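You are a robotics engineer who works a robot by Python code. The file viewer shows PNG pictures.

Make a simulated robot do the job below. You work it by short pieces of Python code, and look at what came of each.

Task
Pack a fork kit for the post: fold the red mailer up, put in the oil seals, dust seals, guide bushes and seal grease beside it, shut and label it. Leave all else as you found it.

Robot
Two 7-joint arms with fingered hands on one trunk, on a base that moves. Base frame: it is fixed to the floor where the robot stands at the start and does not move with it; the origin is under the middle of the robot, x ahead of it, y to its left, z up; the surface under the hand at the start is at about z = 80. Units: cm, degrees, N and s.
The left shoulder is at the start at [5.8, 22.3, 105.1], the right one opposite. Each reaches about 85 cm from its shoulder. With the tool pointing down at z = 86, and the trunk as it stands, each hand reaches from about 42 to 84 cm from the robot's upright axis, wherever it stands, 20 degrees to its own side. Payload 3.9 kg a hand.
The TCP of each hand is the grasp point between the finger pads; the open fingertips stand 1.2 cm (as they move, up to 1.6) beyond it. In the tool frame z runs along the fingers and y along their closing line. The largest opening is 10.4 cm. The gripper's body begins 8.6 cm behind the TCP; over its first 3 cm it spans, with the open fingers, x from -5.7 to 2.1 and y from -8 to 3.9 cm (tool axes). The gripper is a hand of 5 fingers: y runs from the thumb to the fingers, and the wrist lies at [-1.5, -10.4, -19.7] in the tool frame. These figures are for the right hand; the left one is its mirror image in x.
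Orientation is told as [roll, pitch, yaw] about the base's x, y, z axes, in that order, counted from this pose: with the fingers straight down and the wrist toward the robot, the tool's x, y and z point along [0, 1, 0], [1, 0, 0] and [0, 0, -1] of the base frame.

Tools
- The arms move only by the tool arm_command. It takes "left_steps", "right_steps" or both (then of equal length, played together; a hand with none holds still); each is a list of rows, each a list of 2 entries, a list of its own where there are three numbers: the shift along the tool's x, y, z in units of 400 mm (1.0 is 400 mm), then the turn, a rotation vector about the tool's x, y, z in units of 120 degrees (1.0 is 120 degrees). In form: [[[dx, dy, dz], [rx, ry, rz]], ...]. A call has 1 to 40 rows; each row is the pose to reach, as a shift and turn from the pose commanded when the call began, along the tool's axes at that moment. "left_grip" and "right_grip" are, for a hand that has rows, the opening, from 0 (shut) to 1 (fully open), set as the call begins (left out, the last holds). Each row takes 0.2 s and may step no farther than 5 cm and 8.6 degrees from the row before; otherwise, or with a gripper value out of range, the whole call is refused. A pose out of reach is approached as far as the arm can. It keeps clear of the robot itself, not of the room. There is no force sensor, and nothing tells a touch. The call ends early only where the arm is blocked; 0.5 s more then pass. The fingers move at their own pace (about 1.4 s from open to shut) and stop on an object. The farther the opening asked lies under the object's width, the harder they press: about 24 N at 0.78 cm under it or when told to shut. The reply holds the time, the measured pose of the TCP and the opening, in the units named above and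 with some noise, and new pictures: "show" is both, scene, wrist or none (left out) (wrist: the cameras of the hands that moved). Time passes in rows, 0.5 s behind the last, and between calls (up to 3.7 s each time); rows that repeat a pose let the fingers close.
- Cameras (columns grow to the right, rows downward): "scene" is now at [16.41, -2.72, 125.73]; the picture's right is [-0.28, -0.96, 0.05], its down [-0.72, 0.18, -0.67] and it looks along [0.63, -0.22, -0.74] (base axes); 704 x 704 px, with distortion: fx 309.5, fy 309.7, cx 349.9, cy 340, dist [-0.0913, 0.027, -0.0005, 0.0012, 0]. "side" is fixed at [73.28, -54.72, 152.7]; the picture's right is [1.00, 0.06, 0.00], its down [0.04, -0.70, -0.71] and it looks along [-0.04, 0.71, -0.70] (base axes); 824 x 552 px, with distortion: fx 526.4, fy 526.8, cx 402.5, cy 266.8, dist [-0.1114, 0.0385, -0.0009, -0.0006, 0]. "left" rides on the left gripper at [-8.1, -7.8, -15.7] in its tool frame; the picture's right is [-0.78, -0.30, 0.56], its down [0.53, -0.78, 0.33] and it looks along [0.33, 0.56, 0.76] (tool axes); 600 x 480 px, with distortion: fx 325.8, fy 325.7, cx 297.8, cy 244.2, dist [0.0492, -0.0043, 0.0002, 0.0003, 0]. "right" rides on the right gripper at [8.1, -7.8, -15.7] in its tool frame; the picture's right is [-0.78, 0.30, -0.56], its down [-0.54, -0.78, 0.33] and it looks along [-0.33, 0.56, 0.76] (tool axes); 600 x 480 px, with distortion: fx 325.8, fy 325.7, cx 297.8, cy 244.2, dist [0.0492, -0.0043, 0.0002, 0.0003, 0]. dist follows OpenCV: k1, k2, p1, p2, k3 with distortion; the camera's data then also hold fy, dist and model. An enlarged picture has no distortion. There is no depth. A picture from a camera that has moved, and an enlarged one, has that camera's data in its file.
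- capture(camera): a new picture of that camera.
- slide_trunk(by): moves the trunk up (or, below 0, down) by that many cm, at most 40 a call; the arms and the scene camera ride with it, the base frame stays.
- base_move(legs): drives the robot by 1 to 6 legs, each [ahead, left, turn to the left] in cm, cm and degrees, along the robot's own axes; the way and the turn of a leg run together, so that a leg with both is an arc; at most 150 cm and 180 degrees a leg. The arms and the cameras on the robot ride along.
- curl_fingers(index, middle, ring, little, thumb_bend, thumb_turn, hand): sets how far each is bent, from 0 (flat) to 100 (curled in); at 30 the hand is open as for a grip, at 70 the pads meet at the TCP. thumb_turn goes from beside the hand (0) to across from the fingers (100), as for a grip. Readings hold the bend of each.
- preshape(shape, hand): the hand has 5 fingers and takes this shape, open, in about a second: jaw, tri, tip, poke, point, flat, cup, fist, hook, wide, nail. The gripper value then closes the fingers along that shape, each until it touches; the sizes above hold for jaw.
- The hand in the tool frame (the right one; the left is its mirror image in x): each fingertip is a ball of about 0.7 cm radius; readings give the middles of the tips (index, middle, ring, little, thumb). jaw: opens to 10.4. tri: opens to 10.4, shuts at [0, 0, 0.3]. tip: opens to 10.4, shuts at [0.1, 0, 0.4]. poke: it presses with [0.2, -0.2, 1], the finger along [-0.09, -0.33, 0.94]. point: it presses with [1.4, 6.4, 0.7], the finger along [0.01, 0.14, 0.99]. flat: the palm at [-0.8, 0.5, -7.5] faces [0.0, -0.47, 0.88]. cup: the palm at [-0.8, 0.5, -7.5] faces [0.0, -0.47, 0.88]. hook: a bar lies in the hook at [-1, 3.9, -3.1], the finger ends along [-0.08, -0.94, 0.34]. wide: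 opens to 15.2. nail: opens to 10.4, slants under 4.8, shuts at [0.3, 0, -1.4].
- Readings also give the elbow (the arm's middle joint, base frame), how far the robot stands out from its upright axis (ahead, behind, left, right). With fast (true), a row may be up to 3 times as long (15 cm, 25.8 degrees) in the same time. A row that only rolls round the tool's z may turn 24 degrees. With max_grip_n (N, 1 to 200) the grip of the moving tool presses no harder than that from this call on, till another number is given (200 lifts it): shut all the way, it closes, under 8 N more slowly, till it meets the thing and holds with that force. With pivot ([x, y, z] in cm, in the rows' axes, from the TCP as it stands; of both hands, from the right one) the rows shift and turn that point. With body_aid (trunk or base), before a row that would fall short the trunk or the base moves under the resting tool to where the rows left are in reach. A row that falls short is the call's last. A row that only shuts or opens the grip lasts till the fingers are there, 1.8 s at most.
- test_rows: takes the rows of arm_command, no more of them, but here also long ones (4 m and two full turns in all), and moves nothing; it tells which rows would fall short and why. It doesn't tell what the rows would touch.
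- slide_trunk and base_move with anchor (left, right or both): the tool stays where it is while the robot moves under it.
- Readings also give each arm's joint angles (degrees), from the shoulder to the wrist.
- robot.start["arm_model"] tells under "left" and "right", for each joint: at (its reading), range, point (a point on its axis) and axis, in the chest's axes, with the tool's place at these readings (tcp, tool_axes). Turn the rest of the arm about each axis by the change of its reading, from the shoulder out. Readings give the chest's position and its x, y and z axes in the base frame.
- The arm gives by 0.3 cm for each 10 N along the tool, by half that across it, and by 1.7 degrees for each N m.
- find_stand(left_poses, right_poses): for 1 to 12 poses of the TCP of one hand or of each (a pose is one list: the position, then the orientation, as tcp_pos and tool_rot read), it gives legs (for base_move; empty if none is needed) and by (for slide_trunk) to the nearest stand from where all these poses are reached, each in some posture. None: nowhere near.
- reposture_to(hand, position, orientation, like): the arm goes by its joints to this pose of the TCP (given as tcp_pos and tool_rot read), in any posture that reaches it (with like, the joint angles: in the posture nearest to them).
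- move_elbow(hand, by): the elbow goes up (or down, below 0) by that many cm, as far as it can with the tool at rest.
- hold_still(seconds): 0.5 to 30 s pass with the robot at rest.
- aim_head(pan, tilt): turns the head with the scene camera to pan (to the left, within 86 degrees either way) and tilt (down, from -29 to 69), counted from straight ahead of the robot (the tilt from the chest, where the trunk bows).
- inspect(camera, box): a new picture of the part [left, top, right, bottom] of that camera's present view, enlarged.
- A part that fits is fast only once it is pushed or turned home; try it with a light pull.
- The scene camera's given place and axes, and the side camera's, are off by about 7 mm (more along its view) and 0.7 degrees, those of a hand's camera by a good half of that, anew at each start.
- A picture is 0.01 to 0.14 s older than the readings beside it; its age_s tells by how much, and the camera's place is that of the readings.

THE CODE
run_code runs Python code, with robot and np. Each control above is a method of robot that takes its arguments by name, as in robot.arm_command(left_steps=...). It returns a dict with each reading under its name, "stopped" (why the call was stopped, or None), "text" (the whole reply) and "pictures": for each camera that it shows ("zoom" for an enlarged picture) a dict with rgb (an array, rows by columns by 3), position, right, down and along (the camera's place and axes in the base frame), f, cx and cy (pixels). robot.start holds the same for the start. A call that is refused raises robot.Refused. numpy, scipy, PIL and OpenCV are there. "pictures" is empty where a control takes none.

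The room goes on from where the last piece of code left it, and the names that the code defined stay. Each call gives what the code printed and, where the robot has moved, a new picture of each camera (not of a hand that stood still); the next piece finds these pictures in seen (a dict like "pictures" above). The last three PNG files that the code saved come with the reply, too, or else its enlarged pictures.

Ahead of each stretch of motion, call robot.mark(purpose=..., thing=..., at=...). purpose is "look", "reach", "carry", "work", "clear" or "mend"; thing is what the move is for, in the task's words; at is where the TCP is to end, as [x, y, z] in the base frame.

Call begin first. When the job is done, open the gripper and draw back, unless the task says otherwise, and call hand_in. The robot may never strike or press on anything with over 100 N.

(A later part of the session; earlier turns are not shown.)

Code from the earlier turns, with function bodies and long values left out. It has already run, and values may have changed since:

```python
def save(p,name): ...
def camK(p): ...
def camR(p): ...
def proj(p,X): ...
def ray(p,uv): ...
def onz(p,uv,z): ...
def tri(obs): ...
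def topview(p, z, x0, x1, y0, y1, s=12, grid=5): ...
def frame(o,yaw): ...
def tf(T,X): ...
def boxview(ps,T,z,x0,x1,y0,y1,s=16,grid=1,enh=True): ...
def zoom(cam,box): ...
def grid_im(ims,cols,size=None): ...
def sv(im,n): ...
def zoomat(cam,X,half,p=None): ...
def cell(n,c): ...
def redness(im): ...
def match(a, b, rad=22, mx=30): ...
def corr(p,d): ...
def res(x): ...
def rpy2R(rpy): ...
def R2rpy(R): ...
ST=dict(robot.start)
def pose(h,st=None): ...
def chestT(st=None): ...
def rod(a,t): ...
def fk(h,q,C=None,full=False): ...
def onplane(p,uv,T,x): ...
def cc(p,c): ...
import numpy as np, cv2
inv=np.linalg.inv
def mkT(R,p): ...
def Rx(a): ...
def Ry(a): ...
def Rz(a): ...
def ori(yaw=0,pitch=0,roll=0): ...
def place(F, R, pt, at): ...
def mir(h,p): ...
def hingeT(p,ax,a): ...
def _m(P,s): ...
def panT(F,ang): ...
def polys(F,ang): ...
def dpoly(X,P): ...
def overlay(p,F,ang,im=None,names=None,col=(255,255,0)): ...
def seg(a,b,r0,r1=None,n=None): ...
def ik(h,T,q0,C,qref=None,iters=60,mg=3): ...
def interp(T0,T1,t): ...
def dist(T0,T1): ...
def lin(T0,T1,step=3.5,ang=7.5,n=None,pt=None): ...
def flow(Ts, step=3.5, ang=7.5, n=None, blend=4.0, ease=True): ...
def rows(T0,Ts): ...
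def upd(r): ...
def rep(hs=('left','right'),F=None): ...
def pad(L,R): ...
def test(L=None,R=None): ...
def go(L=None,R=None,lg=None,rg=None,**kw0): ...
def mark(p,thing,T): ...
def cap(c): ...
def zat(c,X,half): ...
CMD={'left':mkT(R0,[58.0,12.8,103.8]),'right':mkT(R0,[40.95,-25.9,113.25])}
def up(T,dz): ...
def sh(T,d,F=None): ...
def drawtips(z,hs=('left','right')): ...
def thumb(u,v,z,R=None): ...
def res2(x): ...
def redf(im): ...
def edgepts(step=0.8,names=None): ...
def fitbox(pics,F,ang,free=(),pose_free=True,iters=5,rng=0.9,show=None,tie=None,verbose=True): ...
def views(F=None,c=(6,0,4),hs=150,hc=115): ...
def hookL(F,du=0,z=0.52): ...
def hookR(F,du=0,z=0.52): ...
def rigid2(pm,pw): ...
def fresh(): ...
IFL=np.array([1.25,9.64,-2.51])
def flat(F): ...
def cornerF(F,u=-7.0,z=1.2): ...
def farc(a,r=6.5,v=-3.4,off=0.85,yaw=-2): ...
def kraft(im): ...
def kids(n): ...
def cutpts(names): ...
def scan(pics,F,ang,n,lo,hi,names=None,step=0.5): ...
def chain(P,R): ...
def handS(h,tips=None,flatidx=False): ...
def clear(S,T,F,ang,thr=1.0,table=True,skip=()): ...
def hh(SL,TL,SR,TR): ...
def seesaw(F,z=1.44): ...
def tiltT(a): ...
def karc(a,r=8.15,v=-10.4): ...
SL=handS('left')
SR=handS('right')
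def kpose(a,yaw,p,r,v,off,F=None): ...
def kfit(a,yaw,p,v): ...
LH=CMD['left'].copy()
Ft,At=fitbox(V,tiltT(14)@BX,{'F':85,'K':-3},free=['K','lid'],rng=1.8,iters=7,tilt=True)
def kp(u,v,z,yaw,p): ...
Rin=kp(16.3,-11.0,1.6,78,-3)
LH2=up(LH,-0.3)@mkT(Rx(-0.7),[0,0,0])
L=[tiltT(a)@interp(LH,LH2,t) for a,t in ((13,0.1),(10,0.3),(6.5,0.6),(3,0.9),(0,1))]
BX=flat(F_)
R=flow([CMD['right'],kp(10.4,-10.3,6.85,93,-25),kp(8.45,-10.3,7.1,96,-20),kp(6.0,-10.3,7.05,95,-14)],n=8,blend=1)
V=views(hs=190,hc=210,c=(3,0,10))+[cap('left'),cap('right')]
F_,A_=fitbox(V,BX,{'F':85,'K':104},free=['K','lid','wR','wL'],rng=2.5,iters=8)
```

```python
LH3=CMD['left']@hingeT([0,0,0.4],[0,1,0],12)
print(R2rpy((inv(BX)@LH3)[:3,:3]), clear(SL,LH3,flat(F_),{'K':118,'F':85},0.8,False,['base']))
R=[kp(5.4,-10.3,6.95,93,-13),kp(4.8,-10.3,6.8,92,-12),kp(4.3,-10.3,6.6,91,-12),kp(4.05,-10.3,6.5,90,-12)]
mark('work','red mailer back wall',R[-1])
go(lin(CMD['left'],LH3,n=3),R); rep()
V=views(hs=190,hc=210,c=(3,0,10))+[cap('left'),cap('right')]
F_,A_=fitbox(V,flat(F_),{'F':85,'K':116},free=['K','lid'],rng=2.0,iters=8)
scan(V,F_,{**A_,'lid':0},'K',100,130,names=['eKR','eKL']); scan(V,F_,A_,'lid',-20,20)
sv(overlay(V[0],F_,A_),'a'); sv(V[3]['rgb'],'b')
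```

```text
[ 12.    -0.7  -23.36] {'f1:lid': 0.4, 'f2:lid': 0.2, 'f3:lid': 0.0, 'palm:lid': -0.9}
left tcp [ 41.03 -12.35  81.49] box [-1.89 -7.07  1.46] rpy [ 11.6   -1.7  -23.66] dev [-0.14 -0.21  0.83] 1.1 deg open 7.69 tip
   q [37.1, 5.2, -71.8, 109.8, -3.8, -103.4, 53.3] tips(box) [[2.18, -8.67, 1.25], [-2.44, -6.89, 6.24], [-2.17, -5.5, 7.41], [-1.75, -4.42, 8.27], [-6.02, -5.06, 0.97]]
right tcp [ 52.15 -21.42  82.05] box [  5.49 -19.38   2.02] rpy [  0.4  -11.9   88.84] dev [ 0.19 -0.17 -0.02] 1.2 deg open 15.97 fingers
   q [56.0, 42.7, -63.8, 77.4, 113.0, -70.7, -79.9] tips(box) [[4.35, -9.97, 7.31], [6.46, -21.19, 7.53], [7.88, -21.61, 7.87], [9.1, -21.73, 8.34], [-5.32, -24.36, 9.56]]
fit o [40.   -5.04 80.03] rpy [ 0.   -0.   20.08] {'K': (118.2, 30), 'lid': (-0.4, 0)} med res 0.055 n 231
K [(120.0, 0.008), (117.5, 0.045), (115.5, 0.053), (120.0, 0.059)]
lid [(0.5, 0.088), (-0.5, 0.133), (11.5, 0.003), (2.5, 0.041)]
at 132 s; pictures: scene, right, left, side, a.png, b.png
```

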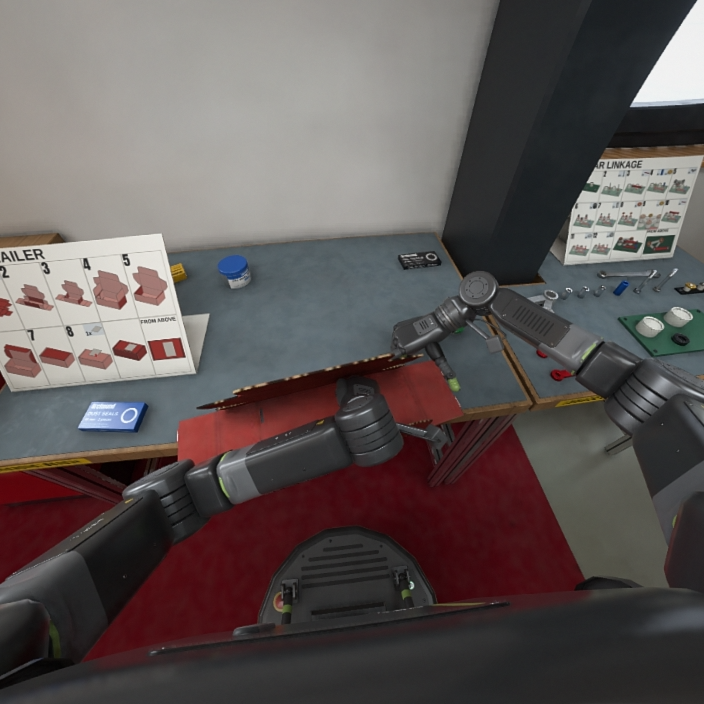

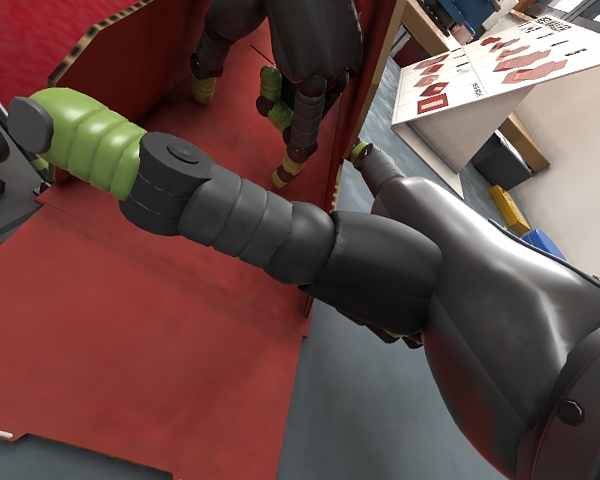

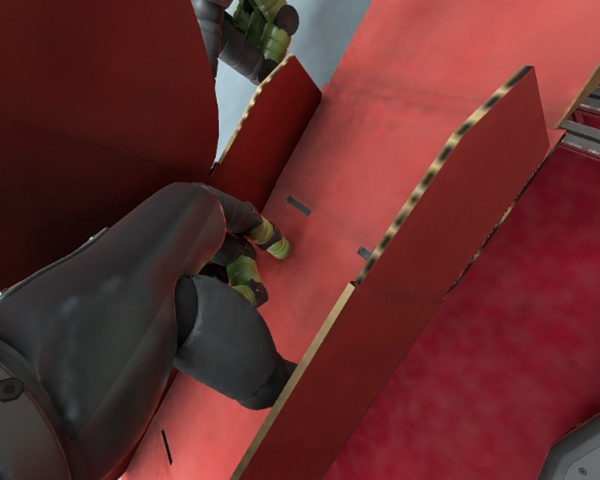

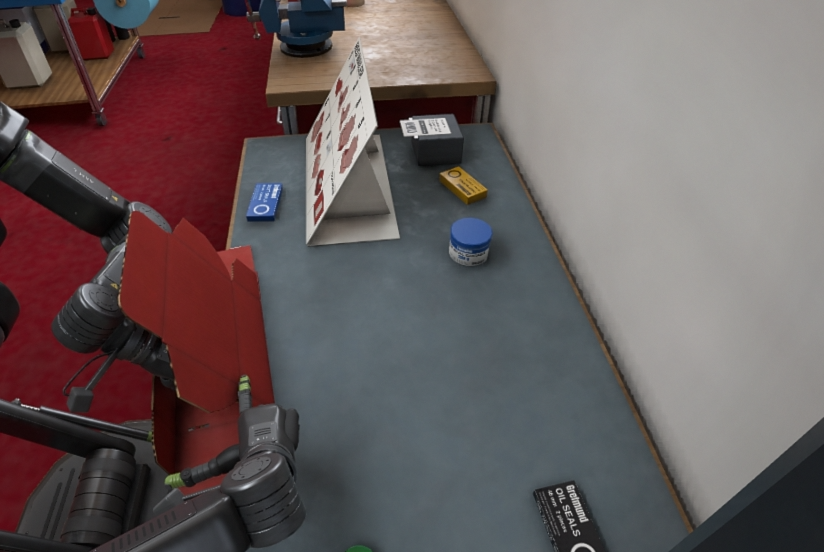

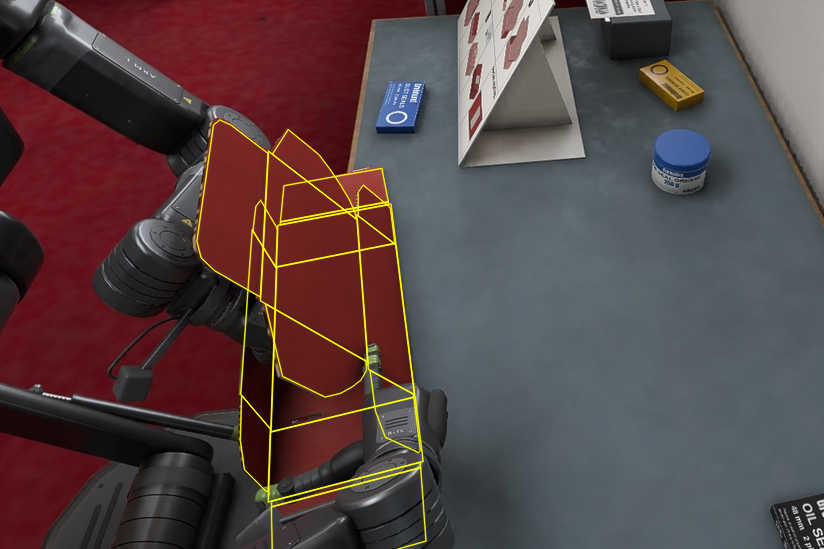

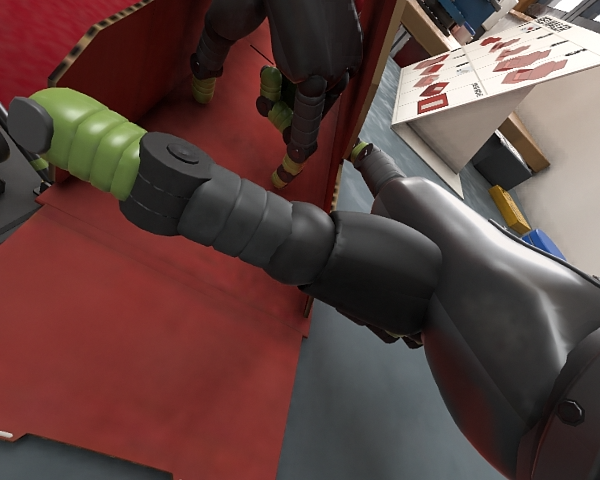

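```python
R=[kp(3.6,-10.3,6.2,90,-12)]*4+[kp(5,-10.3,6.8,92,-13),kp(6.8,-10.3,7.1,94,-14),kp(8.6,-10.5,7.0,95,-14),kp(10.0,-11.5,6.6,95,-14),kp(10.8,-13,6.2,95,-14)]
mark('work','red mailer back wall',R[-1])
go([CMD['left']],R); rep()
V=views(hs=190,hc=210,c=(3,0,10))+[cap('left'),cap('right')]
F_,A_=fitbox(V,flat(F_),{'F':85,'K':88},free=['K','lid'],rng=2.0,iters=8); BX=flat(F_)
scan(V,F_,{**A_,'lid':0},'K',70,105,names=['eKR','eKL']); scan(V,F_,A_,'lid',-20,20); scan(V,F_,A_,'F',70,105)
sv(overlay(V[0],F_,A_),'a'); sv(overlay(V[1],F_,A_),'b')
```

```text
left tcp [ 41.04 -12.38  81.39] box [-1.89 -7.1   1.36] rpy [ 11.6   -1.   -23.76] dev [-0.14 -0.24  0.73] 0.6 deg open 7.33 tip
   q [37.3, 5.0, -71.3, 109.7, -3.0, -103.9, 52.8] tips(box) [[2.26, -8.79, 1.08], [-2.39, -6.94, 6.15], [-2.1, -5.54, 7.21], [-1.77, -4.66, 8.17], [-6.03, -5.2, 0.96]]
right tcp [ 59.59 -20.97  81.69] box [ 12.64 -21.48   1.66] rpy [ -0.1  -14.    95.14] dev [-0.17  0.12  0.23] 0.2 deg open 15.97 fingers
   q [65.4, 26.1, -64.0, 40.9, 115.2, -86.4, -99.8] tips(box) [[10.71, -12.79, 6.43], [13.77, -23.39, 7.11], [15.22, -23.66, 7.45], [16.45, -23.67, 7.92], [2.39, -27.87, 8.91]]
fit o [40.15 -5.11 80.03] rpy [-0.   -0.   20.45] {'K': (89.1, 3), 'lid': (-4.5, 8)} med res 0.070 n 172
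K [(80.0, 0.072), (77.0, 0.053), (73.5, 0.01), (84.5, 0.074)]
lid [(-14.5, 0.059), (-18.0, 0.026), (14.5, 0.003), (-15.0, 0.05)]
F [(84.0, 0.112), (84.5, 0.015), (83.5, 0.135), (105.0, 0.0)]
at 134 s; pictures: scene, right, left, side, a.png, b.png
```

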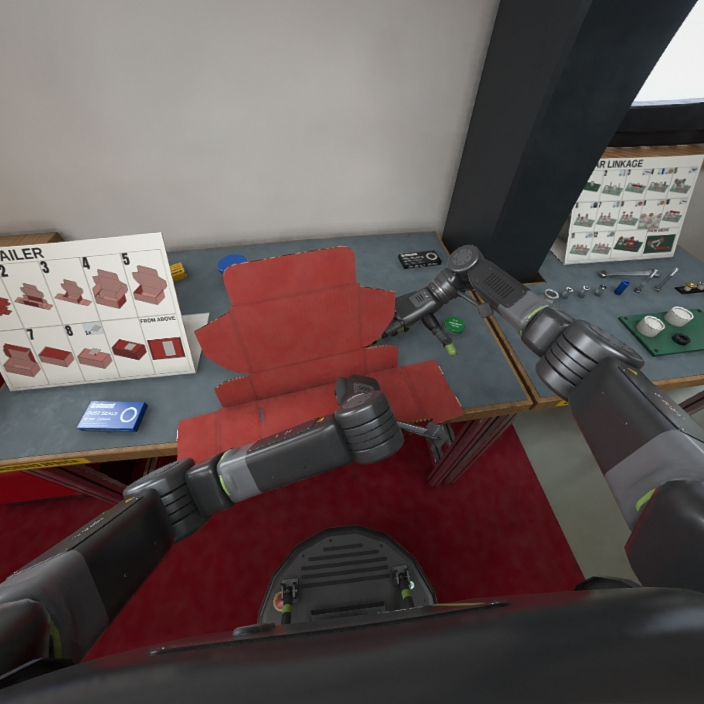

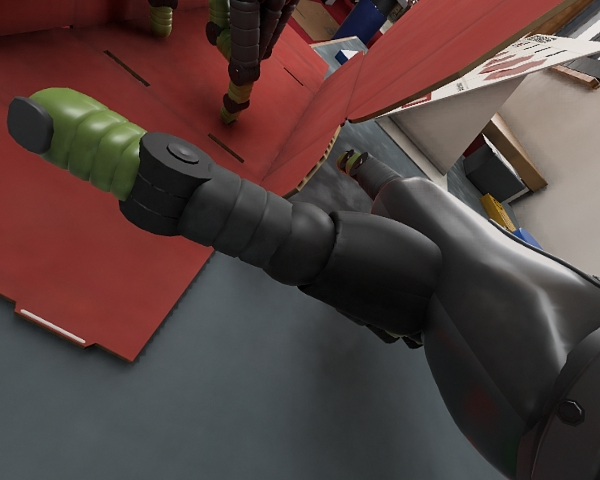

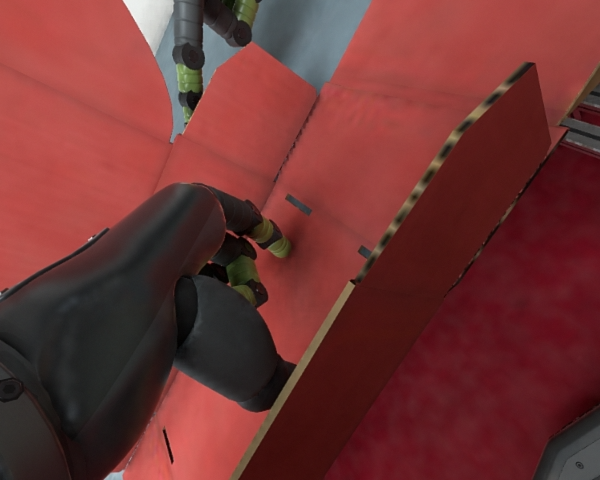

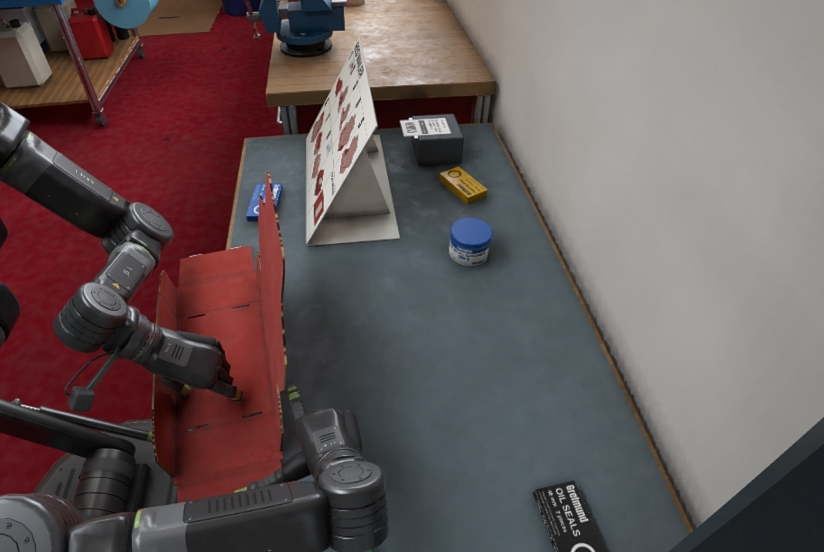

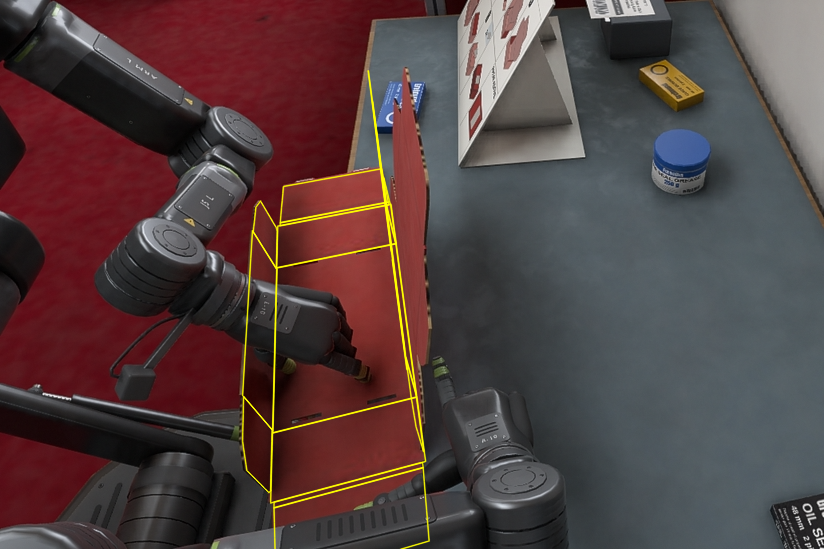

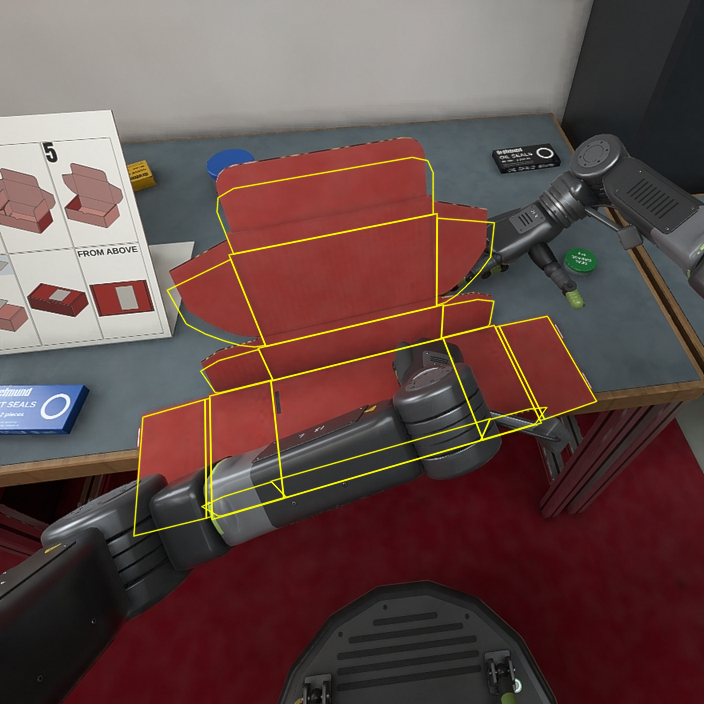

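```python
import inspect as _i
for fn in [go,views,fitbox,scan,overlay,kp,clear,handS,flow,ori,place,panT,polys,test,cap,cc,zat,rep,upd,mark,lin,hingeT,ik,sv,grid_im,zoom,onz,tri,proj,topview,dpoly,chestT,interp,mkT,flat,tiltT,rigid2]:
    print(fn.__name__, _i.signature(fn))
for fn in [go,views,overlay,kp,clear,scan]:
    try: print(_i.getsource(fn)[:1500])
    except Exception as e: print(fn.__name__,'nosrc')
P={c:cap(c) for c in ['scene','side','left','right']}
sv(P['scene']['rgb'],'a'); sv(P['side']['rgb'],'b'); sv(np.concatenate([P['left']['rgb'],P['right']['rgb']],1),'c')
```

```text
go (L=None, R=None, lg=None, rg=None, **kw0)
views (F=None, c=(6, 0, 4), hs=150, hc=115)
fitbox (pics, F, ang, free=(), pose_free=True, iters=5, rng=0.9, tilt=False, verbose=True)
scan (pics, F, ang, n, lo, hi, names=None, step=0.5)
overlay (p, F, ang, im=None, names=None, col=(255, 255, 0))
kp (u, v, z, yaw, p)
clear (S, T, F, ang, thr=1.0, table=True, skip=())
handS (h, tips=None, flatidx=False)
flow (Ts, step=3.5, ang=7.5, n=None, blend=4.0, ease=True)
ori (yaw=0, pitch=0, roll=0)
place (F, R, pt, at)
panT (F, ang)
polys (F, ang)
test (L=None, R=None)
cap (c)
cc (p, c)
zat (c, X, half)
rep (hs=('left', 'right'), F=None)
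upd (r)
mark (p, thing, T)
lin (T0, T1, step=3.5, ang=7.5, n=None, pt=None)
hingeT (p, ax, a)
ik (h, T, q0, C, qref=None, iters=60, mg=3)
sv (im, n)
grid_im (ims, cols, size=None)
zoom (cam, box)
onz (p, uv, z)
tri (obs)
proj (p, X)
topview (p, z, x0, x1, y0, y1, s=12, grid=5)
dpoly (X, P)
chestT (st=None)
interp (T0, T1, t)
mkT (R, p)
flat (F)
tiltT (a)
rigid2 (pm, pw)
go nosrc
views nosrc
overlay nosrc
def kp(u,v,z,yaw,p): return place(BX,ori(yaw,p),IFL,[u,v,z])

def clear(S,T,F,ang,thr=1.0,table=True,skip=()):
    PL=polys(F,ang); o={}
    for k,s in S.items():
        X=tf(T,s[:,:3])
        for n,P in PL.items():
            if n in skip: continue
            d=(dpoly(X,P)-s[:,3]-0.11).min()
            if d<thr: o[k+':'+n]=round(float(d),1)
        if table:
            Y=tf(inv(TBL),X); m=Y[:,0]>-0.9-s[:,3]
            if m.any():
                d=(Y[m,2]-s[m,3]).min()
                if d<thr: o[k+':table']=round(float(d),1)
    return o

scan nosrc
at 134 s; pictures: a.png, b.png, c.png
```

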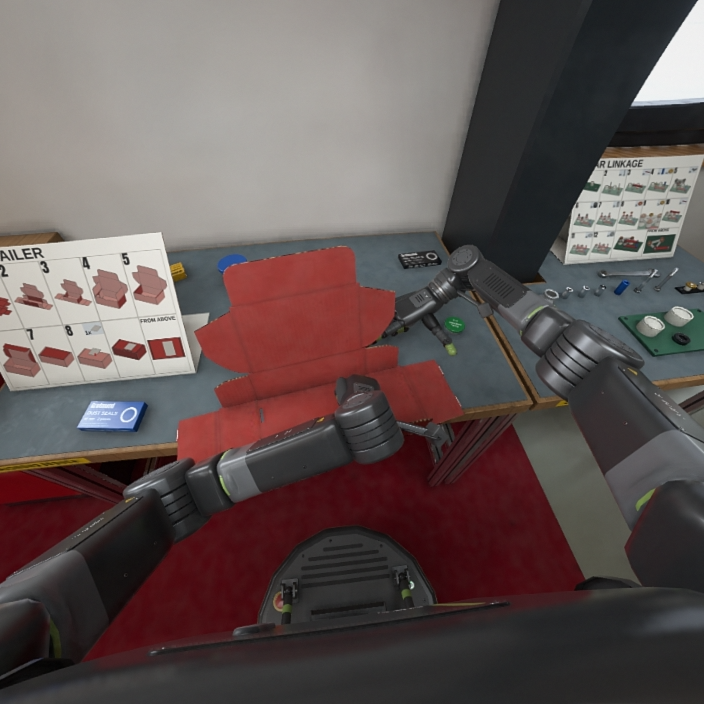

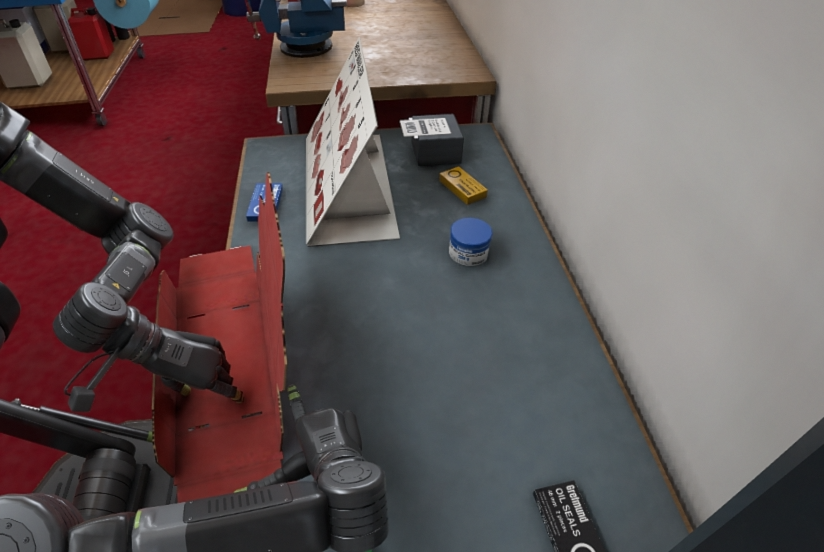

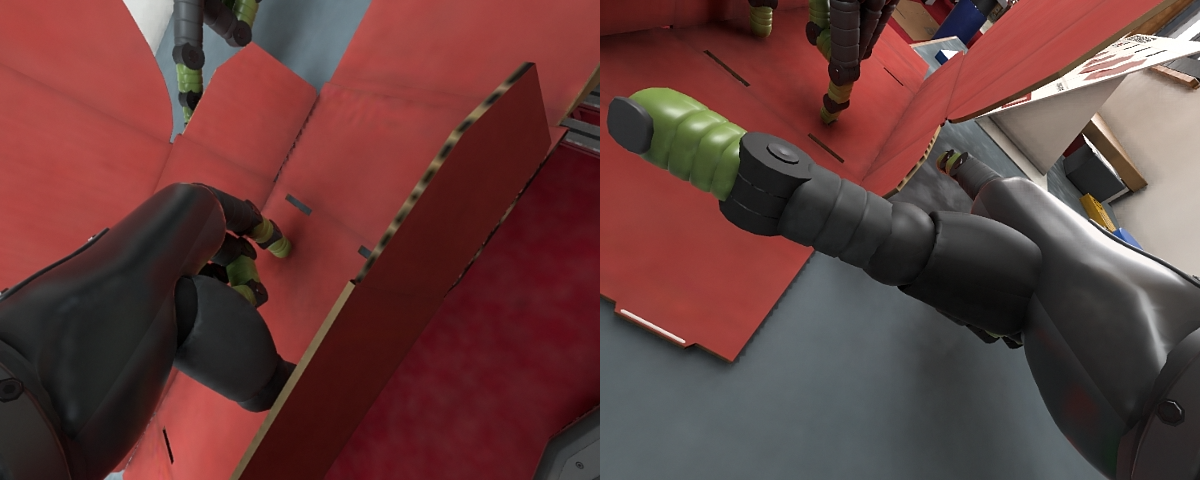

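```python
pics=views()
print(type(pics), len(pics), [type(p) for p in pics][:1])
ANG=dict(F=84,K=78,lid=0)
out=fitbox(pics,BX,ANG,free=['F','K','lid'],rng=0.9)
print(out)
```

```text
<class 'list'> 2 [<class 'dict'>]
fit o [40.2  -5.17 80.03] rpy [ 0.   -0.   20.41] {'F': (83.9, 5), 'K': (78.7, 0), 'lid': (-0.5, 3)} med res 0.073 n 177
(array([[ 0.94, -0.35, -0.  , 40.2 ],
       [ 0.35,  0.94, -0.  , -5.17],
       [ 0.  ,  0.  ,  1.  , 80.03],
       [ 0.  ,  0.  ,  0.  ,  1.  ]]), {'F': 83.94561309535146, 'K': 78.65373969568599, 'lid': -0.5013768297469589})
at 134 s; pictures: 667_zoom.png, 669_zoom.png
```

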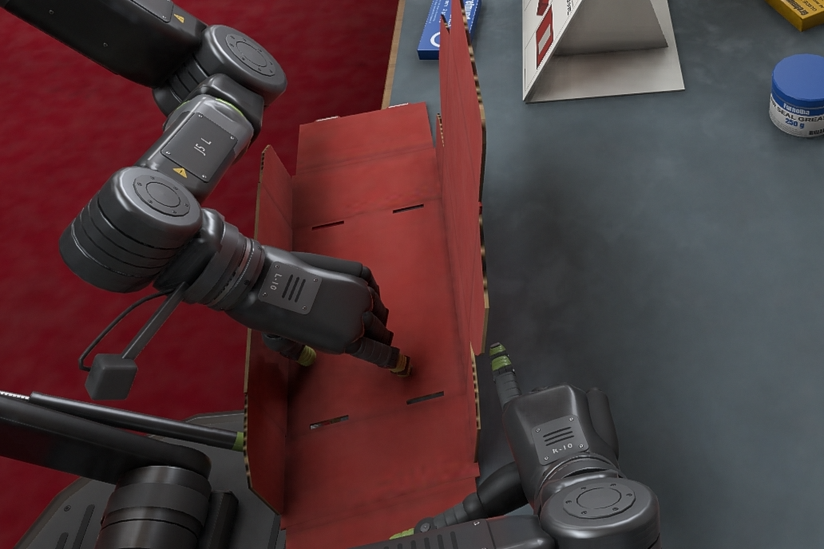

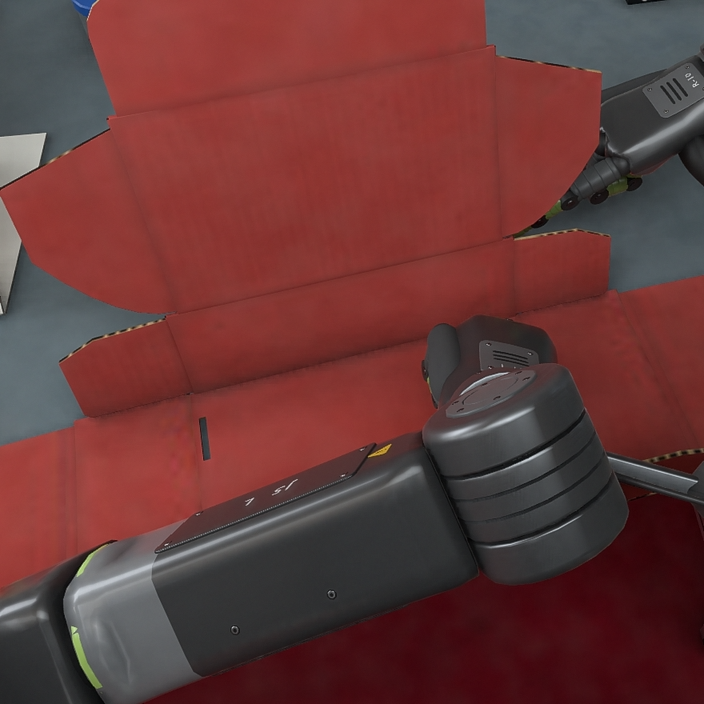

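```python
BX=out[0]; ANG=out[1]
SL=handS('left'); 
TL=pose('left'); TR=pose('right')
print({k:(np.round(v,1) if isinstance(v,(list,np.ndarray)) else v) for k,v in ST.items() if k not in('pictures','text')})
for k,s in SL.items(): print(k,np.round(tf(inv(BX)@TL,s[[0,-1],:3]),1).tolist())
for K in (100,110,118,125,130):
    for l in (0,-10,-20,-30):
        print(K,l,clear(SL,TL,BX,dict(F=84,K=K,lid=l),thr=0.8,table=False,skip=('base',)))
print(np.round(inv(BX)@CMD['left'],2),np.round(inv(BX)@TL,2))
```

```text
{'stopped': None, 'clock': 133.9, 'left_tcp_pos': array([ 41. , -12.4,  81.4]), 'left_tool_rot': array([11.6, -1. , -3.9]), 'left_opening': 7.33, 'left_shape': 'tip', 'left_bend': array([41., 93., 95., 96., 42., 99.]), 'left_fingertips': array([[ 0. ,  4.5,  0.4],
       [ 0.9, -0.4, -4.7],
       [ 2.5, -0.7, -5.5],
       [ 3.6, -0.8, -6.2],
       [ 0. , -4.6,  0.3]]), 'left_joint angles': array([  37.3,    5. ,  -71.3,  109.7,   -3. , -103.9,   52.8]), 'left_elbow': array([20.9, 13. , 90.4]), 'right_tcp_pos': array([ 59.6, -21. ,  81.7]), 'right_tool_rot': array([ -0.1, -14. , 115. ]), 'right_opening': 15.97, 'right_shape': 'fingers', 'right_bend': array([  0., 100., 100., 100.,  15.,   1.]), 'right_fingertips': array([[ 1.1,  9.7, -2.5],
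       [-1. , -0.6, -5.8],
       [-2.4, -0.9, -6.2],
       [-3.6, -0.9, -6.7],
       [10.8, -3.5, -8.4]]), 'right_joint angles': array([ 65.4,  26.1, -64. ,  40.9, 115.2, -86.4, -99.8]), 'right_elbow': array([ 39. , -43.1, 103.6]), 'trunk travel left (down, up)': array([-28.5,  10.6]), 'robot x, y, heading': array([  3.8, -13.6,  10.1]), 'stands out': array([63.3, 37.6, 30.1, 42.4]), 'chest position': array([  2.2, -14.1, 117.4]), 'chest axes': array([[ 1. ,  0.2, -0. ],
       [-0.2,  1. ,  0. ],
       [ 0. ,  0. ,  1. ]]), 'head pan, tilt': array([-6.1, 47.9]), 'arm_model': {'left': {'at': [64.9, 8.07, -22.2, 101.52, 15.49, -115.02, 25.83], 'range': [[-66.0, 170.0], [-23.0, 147.0], [-147.0, 147.0], [2.0, 144.0], [-164.0, 164.0], [-115.0, 115.0], [-172.0, 172.0]], 'point': [[3.85, 15.47, -0.37], [3.86, 22.42, -0.38], [12.68, 23.79, -4.49], [34.14, 26.25, -12.45], [38.5, 22.57, -4.39], [43.66, 14.47, 13.8], [47.66, 14.47, 10.03]], 'axis': [[-0.0002, -1.0, 0.0011], [0.4223, 0.0009, 0.9064], [-0.8975, -0.1398, 0.4183], [-0.0419, -0.9171, -0.3964], [-0.2509, 0.3937, -0.8843], [-0.2986, -0.9005, -0.3161], [-0.7282, 0.0009, 0.6854]], 'slides': [False, False, False, False, False, False, False], 'tcp': [57.29, 12.95, -3.87], 'tool_axes': [[0.0001, 1.0, -0.0012], [0.9856, 0.0001, 0.1691], [0.1691, -0.0012, -0.9856]]}, 'right': {'at': [84.05, 57.07, -30.5, 130.6, 76.81, -114.94, 56.41], 'range': [[-66.0, 170.0], [-23.0, 147.0], [-147.0, 147.0], [2.0, 144.0], [-164.0, 164.0], [-115.0, 115.0], [-172.0, 172.0]], 'point': [[3.85, -15.24, -0.34], [3.85, -22.19, -0.33], [9.16, -30.44, -0.87], [22.58, -49.14, -0.49], [24.42, -42.73, 6.81], [25.17, -27.18, 20.24], [29.18, -27.18, 16.47]], 'axis': [[-0.0002, -1.0, 0.0011], [-0.1018, -0.0011, -0.9948], [0.5406, -0.8395, -0.0544], [-0.6679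, -0.4676, 0.579], [0.0366, 0.7564, 0.6531], [0.5713, -0.552, 0.6073], [0.728, -0.0008, -0.6856]], 'slides': [False, False, False, False, False, False, False], 'tcp': [38.8, -25.7, 2.56], 'tool_axes': [[-0.0004, 1.0, -0.0016], [0.9856, 0.0006, 0.1688], [0.1688, -0.0015, -0.9856]]}}, "left joints allow a turn about the tool's z of": array([240., -30.]), "right joints allow a turn about the tool's z of": array([250., -20.])}
f0 [[-0.0, -11.0, 9.0], [2.4, -8.8, 1.1]]
f1 [[1.1, -9.0, 9.4], [-2.2, -6.9, 6.1]]
f2 [[1.3, -6.9, 9.6], [-1.9, -5.5, 7.2]]
f3 [[1.2, -4.9, 10.1], [-1.6, -4.6, 8.2]]
thumb [[-5.5, -7.7, 10.4], [-5.8, -5.1, 1.0]]
palm [[-0.8, -10.0, 9.9], [-10.6, -5.2, 18.4]]
wrist [[-12.5, -4.9, 20.8], [-12.5, -4.9, 20.8]]
cam [[-14.4, -14.0, 15.7], [-14.4, -14.0, 15.7]]
100 0 {}
100 -10 {}
100 -20 {}
100 -30 {}
110 0 {'palm:lid': 0.8}
110 -10 {}
110 -20 {}
110 -30 {}
118 0 {'f1:lid': 0.3, 'f2:lid': 0.0, 'f3:lid': -0.1, 'palm:lid': -1.0}
118 -10 {'f2:lid': 0.6, 'f3:lid': 0.6, 'palm:lid': -0.2}
118 -20 {'palm:lid': 0.6}
118 -30 {}
125 0 {'f0:lid': 0.0, 'f0:wR': 0.0, 'f1:lid': -1.1, 'f1:wR': 0.6, 'f2:lid': -1.1, 'f3:lid': -1.2, 'palm:lid': -1.6, 'palm:wR': -0.2, 'wrist:tuck': -0.4}
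125 -10 {'f0:lid': 0.7, 'f0:wR': 0.7, 'f1:lid': -0.5, 'f1:wR': 0.8, 'f2:lid': -0.7, 'f3:lid': -0.8, 'palm:lid': -1.7, 'palm:wR': 0.6}
125 -20 {'f1:lid': 0.1, 'f2:lid': -0.1, 'f3:lid': -0.1, 'palm:lid': -0.8}
125 -30 {'f1:lid': 0.7, 'f2:lid': 0.5, 'f3:lid': 0.5, 'palm:lid': -0.0}
130 0 {'f0:K': 0.4, 'f0:lid': -1.0, 'f0:wR': -1.0, 'f1:K': 0.5, 'f1:lid': -1.1, 'f2:K': 0.5, 'f2:lid': -1.0, 'f3:K': 0.5, 'f3:lid': -1.0, 'palm:lid': -1.8, 'palm:tuck': -1.1, 'palm:wR': -1.0, 'wrist:tuck': -2.9}
130 -10 {'f0:K': 0.4, 'f0:lid': -0.3, 'f0:wR': -0.3, 'f1:K': 0.5, 'f1:lid': -1.1, 'f1:wR': 0.7, 'f2:K': 0.5, 'f2:lid': -1.0, 'f3:K': 0.5, 'f3:lid': -1.1, 'palm:lid': -1.7, 'palm:wR': -0.4, 'wrist:tuck': 0.7}
130 -20 {'f0:K': 0.4, 'f0:lid': 0.3, 'f0:wR': 0.3, 'f1:K': 0.5, 'f1:lid': -0.8, 'f1:wR': 0.7, 'f2:K': 0.5, 'f2:lid': -1.1, 'f3:K': 0.5, 'f3:lid': -1.1, 'palm:lid': -1.7, 'palm:wR': 0.3}
130 -30 {'f0:K': 0.4, 'f0:lid': 0.4, 'f0:wR': 0.5, 'f1:K': 0.5, 'f1:lid': -0.2, 'f2:K': 0.5, 'f2:lid': -0.4, 'f3:K': 0.5, 'f3:lid': -0.4, 'palm:lid': -1.0}
[[ 0.39  0.91  0.1  -1.58]
 [ 0.9  -0.41  0.19 -6.8 ]
 [ 0.21  0.01 -0.98  0.63]
 [ 0.    0.    0.    1.  ]] [[ 0.4   0.91  0.1  -1.72]
 [ 0.89 -0.41  0.18 -7.05]
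 [ 0.2   0.02 -0.98  1.36]
 [ 0.    0.    0.    1.  ]]
at 134 s; pictures: none, as the robot has not moved
```

```python
print(np.round(tf(inv(BX)@CMD['right'],IFL[None]),2),np.round(tf(inv(BX)@TR,IFL[None]),2))
SR=handS('right',flatidx=True)
def kpt(a,r=6.4,off=0.85,v=-9.8):
    a=np.radians(a); return np.array([7.69+r*np.cos(a)+off*np.sin(a),v,0.11+r*np.sin(a)-off*np.cos(a)])
for a,l,yaw,p in [(79,0,100,-14),(90,0,100,-14),(100,0,100,-14),(112,0,100,-12),(120,-18,100,-10),(128,-33,100,-8)]:
    T=kp(*kpt(a),yaw,p)
    print(a,np.round(kpt(a),1),clear(SR,T,BX,dict(F=84,K=a,lid=l),thr=0.8),hh(SL,TL,SR,T), ik('right',T,np.array(ST['right_joint angles']),chestT())[:2])
```

```text
[[ 10.91 -13.07   6.2 ]] [[ 10.72 -12.95   6.42]]
79 [ 9.7 -9.8  6.2] {'f0:K': -0.0, 'f0:lid': 0.1, 'f0:eKR': 0.0, 'f0:wR': -0.0} 6.6 (array([  66.25,   22.41,  -65.69,   40.52,  114.96,  -87.91, -100.75]), np.float64(0.0007158965805094184))
90 [ 8.5 -9.8  6.5] {'f0:K': 0.1, 'f0:lid': 0.3, 'f0:eKR': 0.3, 'f0:wR': 0.3} 5.5 (array([ 64.78,  25.76, -65.45,  47.41, 115.19, -86.4 , -97.83]), np.float64(0.00028133998814535176))
100 [ 7.4 -9.8  6.6] {'f0:K': 0.1, 'f0:lid': 0.4, 'f0:eKR': 0.5, 'f0:wR': 0.5} 4.5 (array([ 63.42,  28.35, -65.2 ,  52.62, 115.27, -85.13, -95.83]), np.float64(0.00020373444146980162))
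112 [ 6.1 -9.8  6.4] {'f0:K': 0.1, 'f0:lid': 0.6, 'f0:eKR': 0.7, 'f0:wR': 0.7} 3.1 (array([ 62.53,  31.59, -65.79,  59.61, 114.04, -82.98, -92.42]), np.float64(0.0004250972664564135))
120 [ 5.2 -9.8  6.1] {'f0:K': 0.1, 'f0:lid': 0.7, 'f0:wR': 0.8} 2.2 (array([ 62.28,  33.57, -66.5 ,  64.1 , 112.66, -81.49, -89.94]), np.float64(0.0005902125324277756))
128 [ 4.4 -9.8  5.7] {'f0:K': 0.1, 'f0:lid': 0.8} 1.3 (array([ 62.07,  35.25, -67.22,  68.01, 111.12, -80.15, -87.67]), np.float64(0.0007297576673796591))
at 134 s; pictures: none, as the robot has not moved
```

```python
Ts=[CMD['right']]+[kp(*kpt(a),100,p) for a,p in [(76,-14),(86,-14),(96,-14),(106,-13),(114,-12),(121,-10),(127,-9),(132,-8)]]
R=flow(Ts,n=11,blend=1.0)
mark('mend','back wall of the mailer, bent past upright again',R[-1])
go([CMD['left']]*len(R),R)
rep()
pics=views()
o2=fitbox(pics,BX,dict(F=84,K=122,lid=-22),free=['F','K','lid','tuck'],rng=1.2)
print(np.round(tf(inv(BX)@CMD['right'],IFL[None]),2),np.round(tf(inv(BX)@pose('right'),ST['right_fingertips'][:1]),2))
```

```text
left tcp [ 41.04 -12.4   81.4 ] box [-1.73 -7.07  1.37] rpy [ 11.7   -1.1  -24.21] dev [-0.15 -0.26  0.74] 0.6 deg open 7.55 tip
   q [37.2, 5.0, -71.5, 109.5, -3.3, -103.7, 53.0] tips(box) [[2.4, -8.79, 1.09], [-2.24, -6.91, 6.16], [-1.94, -5.5, 7.22], [-1.6, -4.63, 8.19], [-5.85, -5.13, 0.96]]
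right tcp [ 53.48 -20.13  81.93] box [  7.23 -18.65   1.9 ] rpy [ 0.4  -8.6  98.69] dev [ 0.37 -0.01  0.29] 1.4 deg open 16.2 fingers
   q [61.4, 35.6, -67.0, 67.9, 111.5, -79.4, -87.4] tips(box) [[5.14, -9.66, 5.72], [8.46, -19.95, 7.5], [9.92, -20.1, 7.86], [11.14, -19.99, 8.34], [-2.63, -24.97, 9.72]]
fit o [40.03 -4.92 80.03] rpy [ 0.   -0.   20.22] {'F': (81.2, 4), 'K': (121.7, 25), 'lid': (-15.0, 0), 'tuck': (0.0, 0)} med res 0.041 n 125
[[ 4.04 -9.8   5.43]] [[ 5.14 -9.66  5.72]]
at 137 s; pictures: scene, right, side, 672_zoom.png, 674_zoom.png
```

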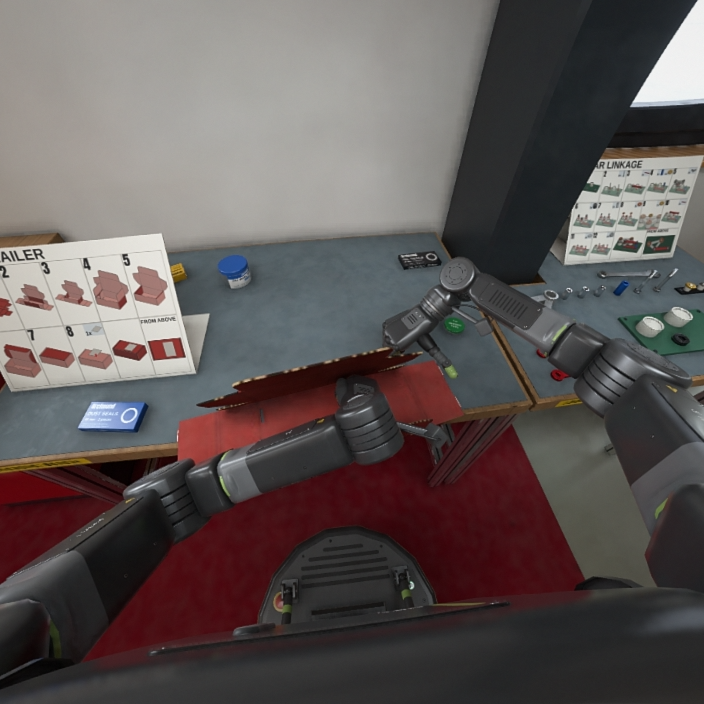

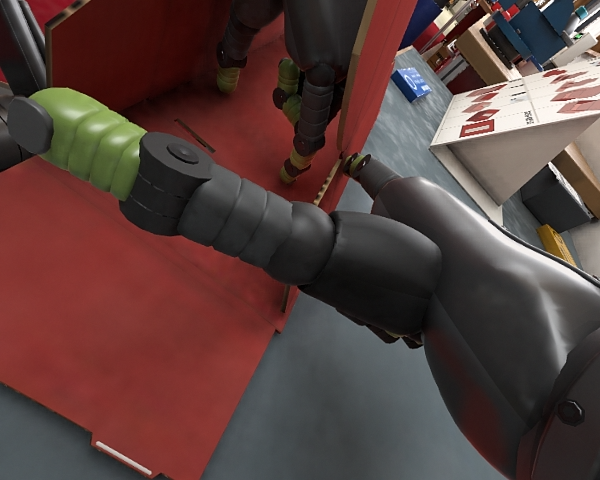

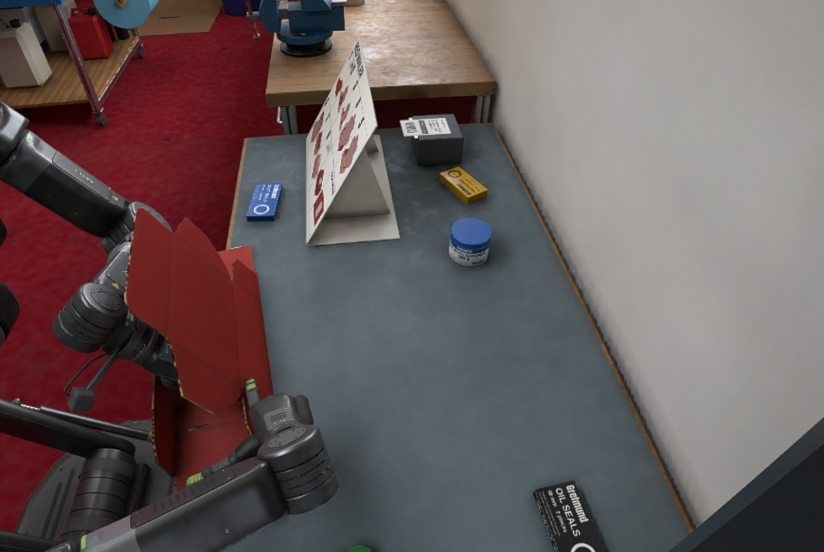

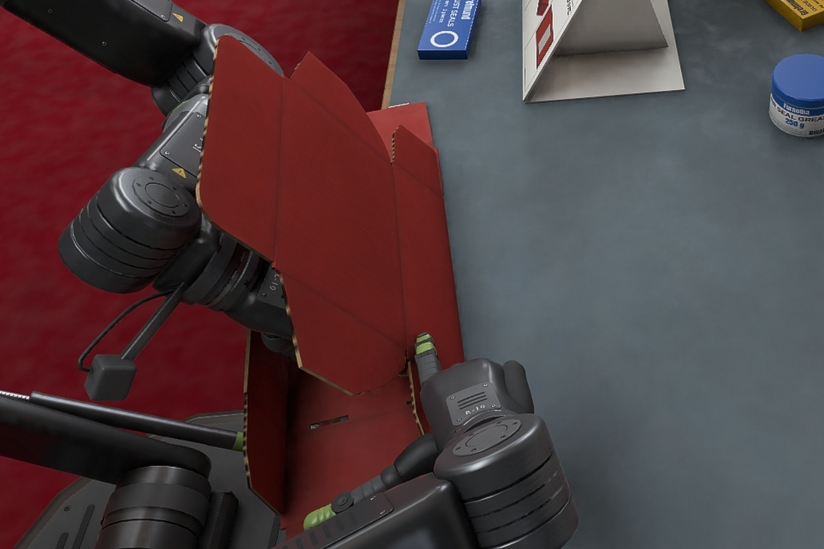

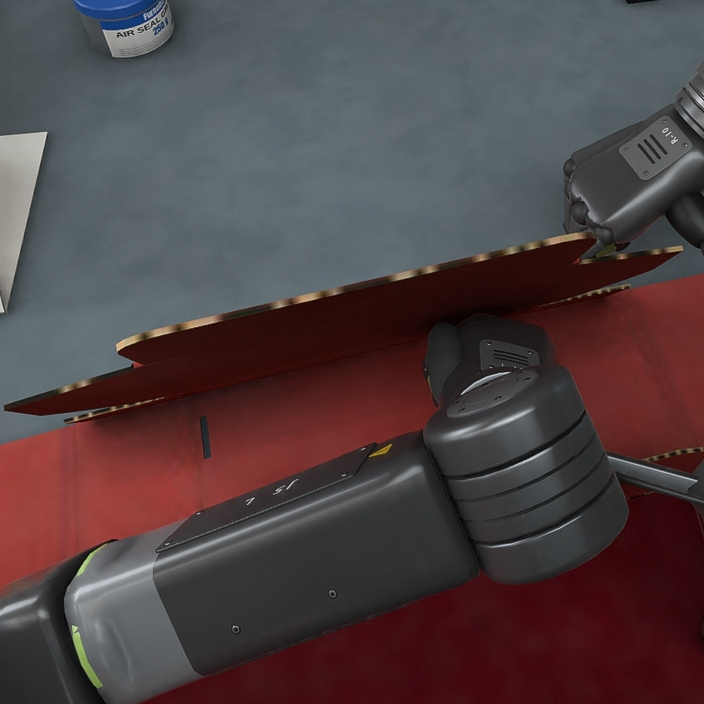

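```python
R=[kp(*kpt(a,6.5),100,p) for a,p in [(138,-8),(144,-8)]]
go([CMD['left']]*len(R),R)
rep()
pics=views()
o2=fitbox(pics,BX,dict(F=84,K=129,lid=-30),free=['F','K','lid'],rng=1.2)
print(np.round(tf(inv(BX)@CMD['right'],IFL[None]),2),np.round(tf(inv(BX)@pose('right'),ST['right_fingertips'][:1]),2))
sv(overlay(pics[0],*o2),'a')
```

```text
left tcp [ 40.99 -12.4   81.39] box [-1.78 -7.05  1.36] rpy [ 11.8   -1.1  -23.91] dev [-0.2  -0.24  0.73] 0.4 deg open 7.5 tip
   q [37.1, 5.0, -71.5, 109.5, -3.2, -103.9, 53.1] tips(box) [[2.42, -8.76, 1.09], [-2.29, -6.9, 6.15], [-2.0, -5.5, 7.21], [-1.84, -4.5, 8.11], [-5.87, -5.15, 0.97]]
right tcp [ 52.66 -20.43  81.55] box [  6.36 -18.64   1.52] rpy [ 0.4  -9.8  97.89] dev [ 0.6  -0.    0.73] 2.8 deg open 16.44 fingers
   q [59.8, 37.0, -66.4, 70.0, 112.1, -78.1, -86.9] tips(box) [[4.78, -9.73, 5.71], [7.58, -20.08, 7.09], [9.04, -20.26, 7.44], [10.26, -20.17, 7.92], [-3.56, -24.98, 9.24]]
fit o [40.07 -5.12 80.03] rpy [ 0.   -0.   20.06] {'F': (81.5, 6), 'K': (122.6, 26), 'lid': (-12.4, 0)} med res 0.050 n 195
[[ 2.93 -9.8   4.62]] [[ 4.78 -9.73  5.71]]
at 138 s; pictures: scene, right, side, a.png
```

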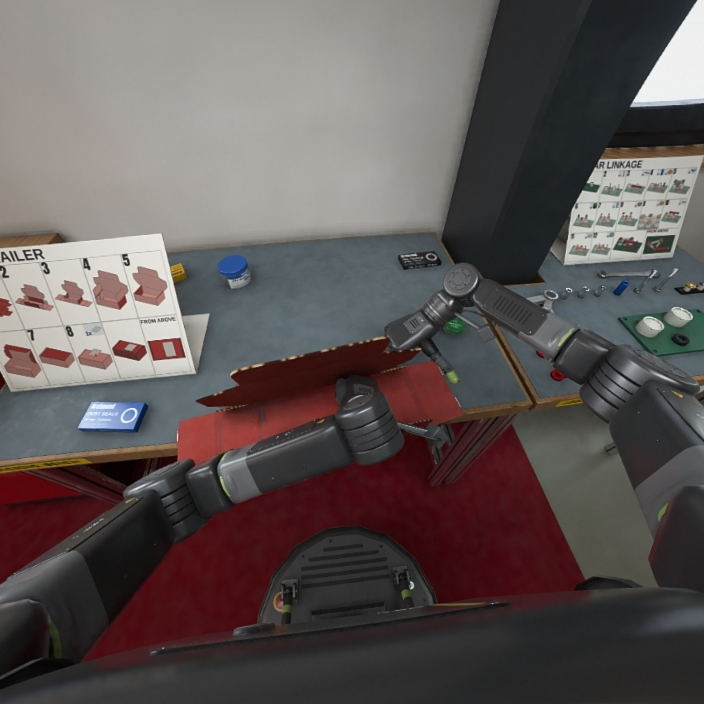

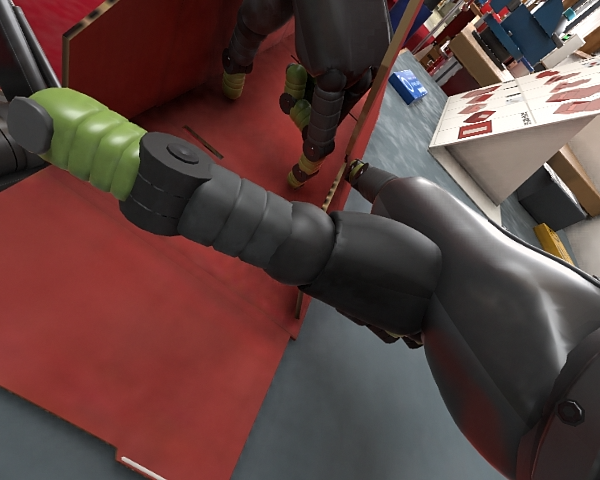

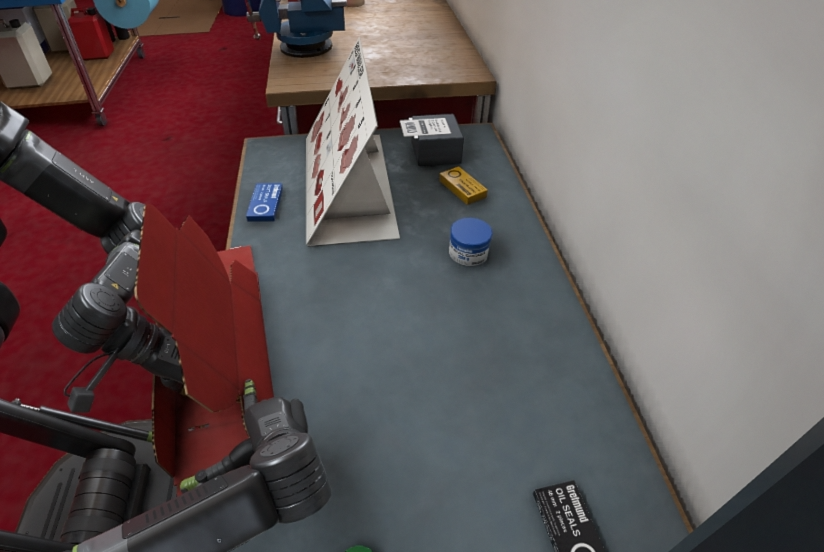

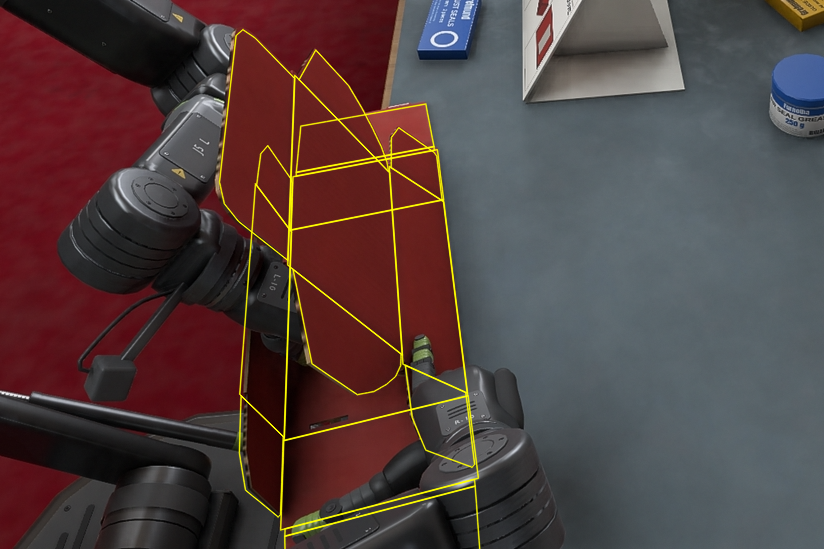

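```python
pics=views()
for K0,l0 in [(124,-22),(127,-28)]:
    o2=fitbox(pics,BX,dict(F=82,K=K0,lid=l0),free=['F','K','lid'],rng=1.0)
sv(overlay(pics[0],*o2),'a'); sv(overlay(pics[1],*o2),'b')
sv(cap('left')['rgb'],'c')
```

```text
fit o [40.07 -5.12 80.03] rpy [ 0.   -0.   20.06] {'F': (81.6, 6), 'K': (122.5, 26), 'lid': (-12.4, 0)} med res 0.049 n 194
fit o [40.01 -4.9  80.03] rpy [ 0.   -0.   20.22] {'F': (81.1, 6), 'K': (125.3, 26), 'lid': (-26.4, 0)} med res 0.045 n 134
at 138 s; pictures: a.png, b.png, c.png
```

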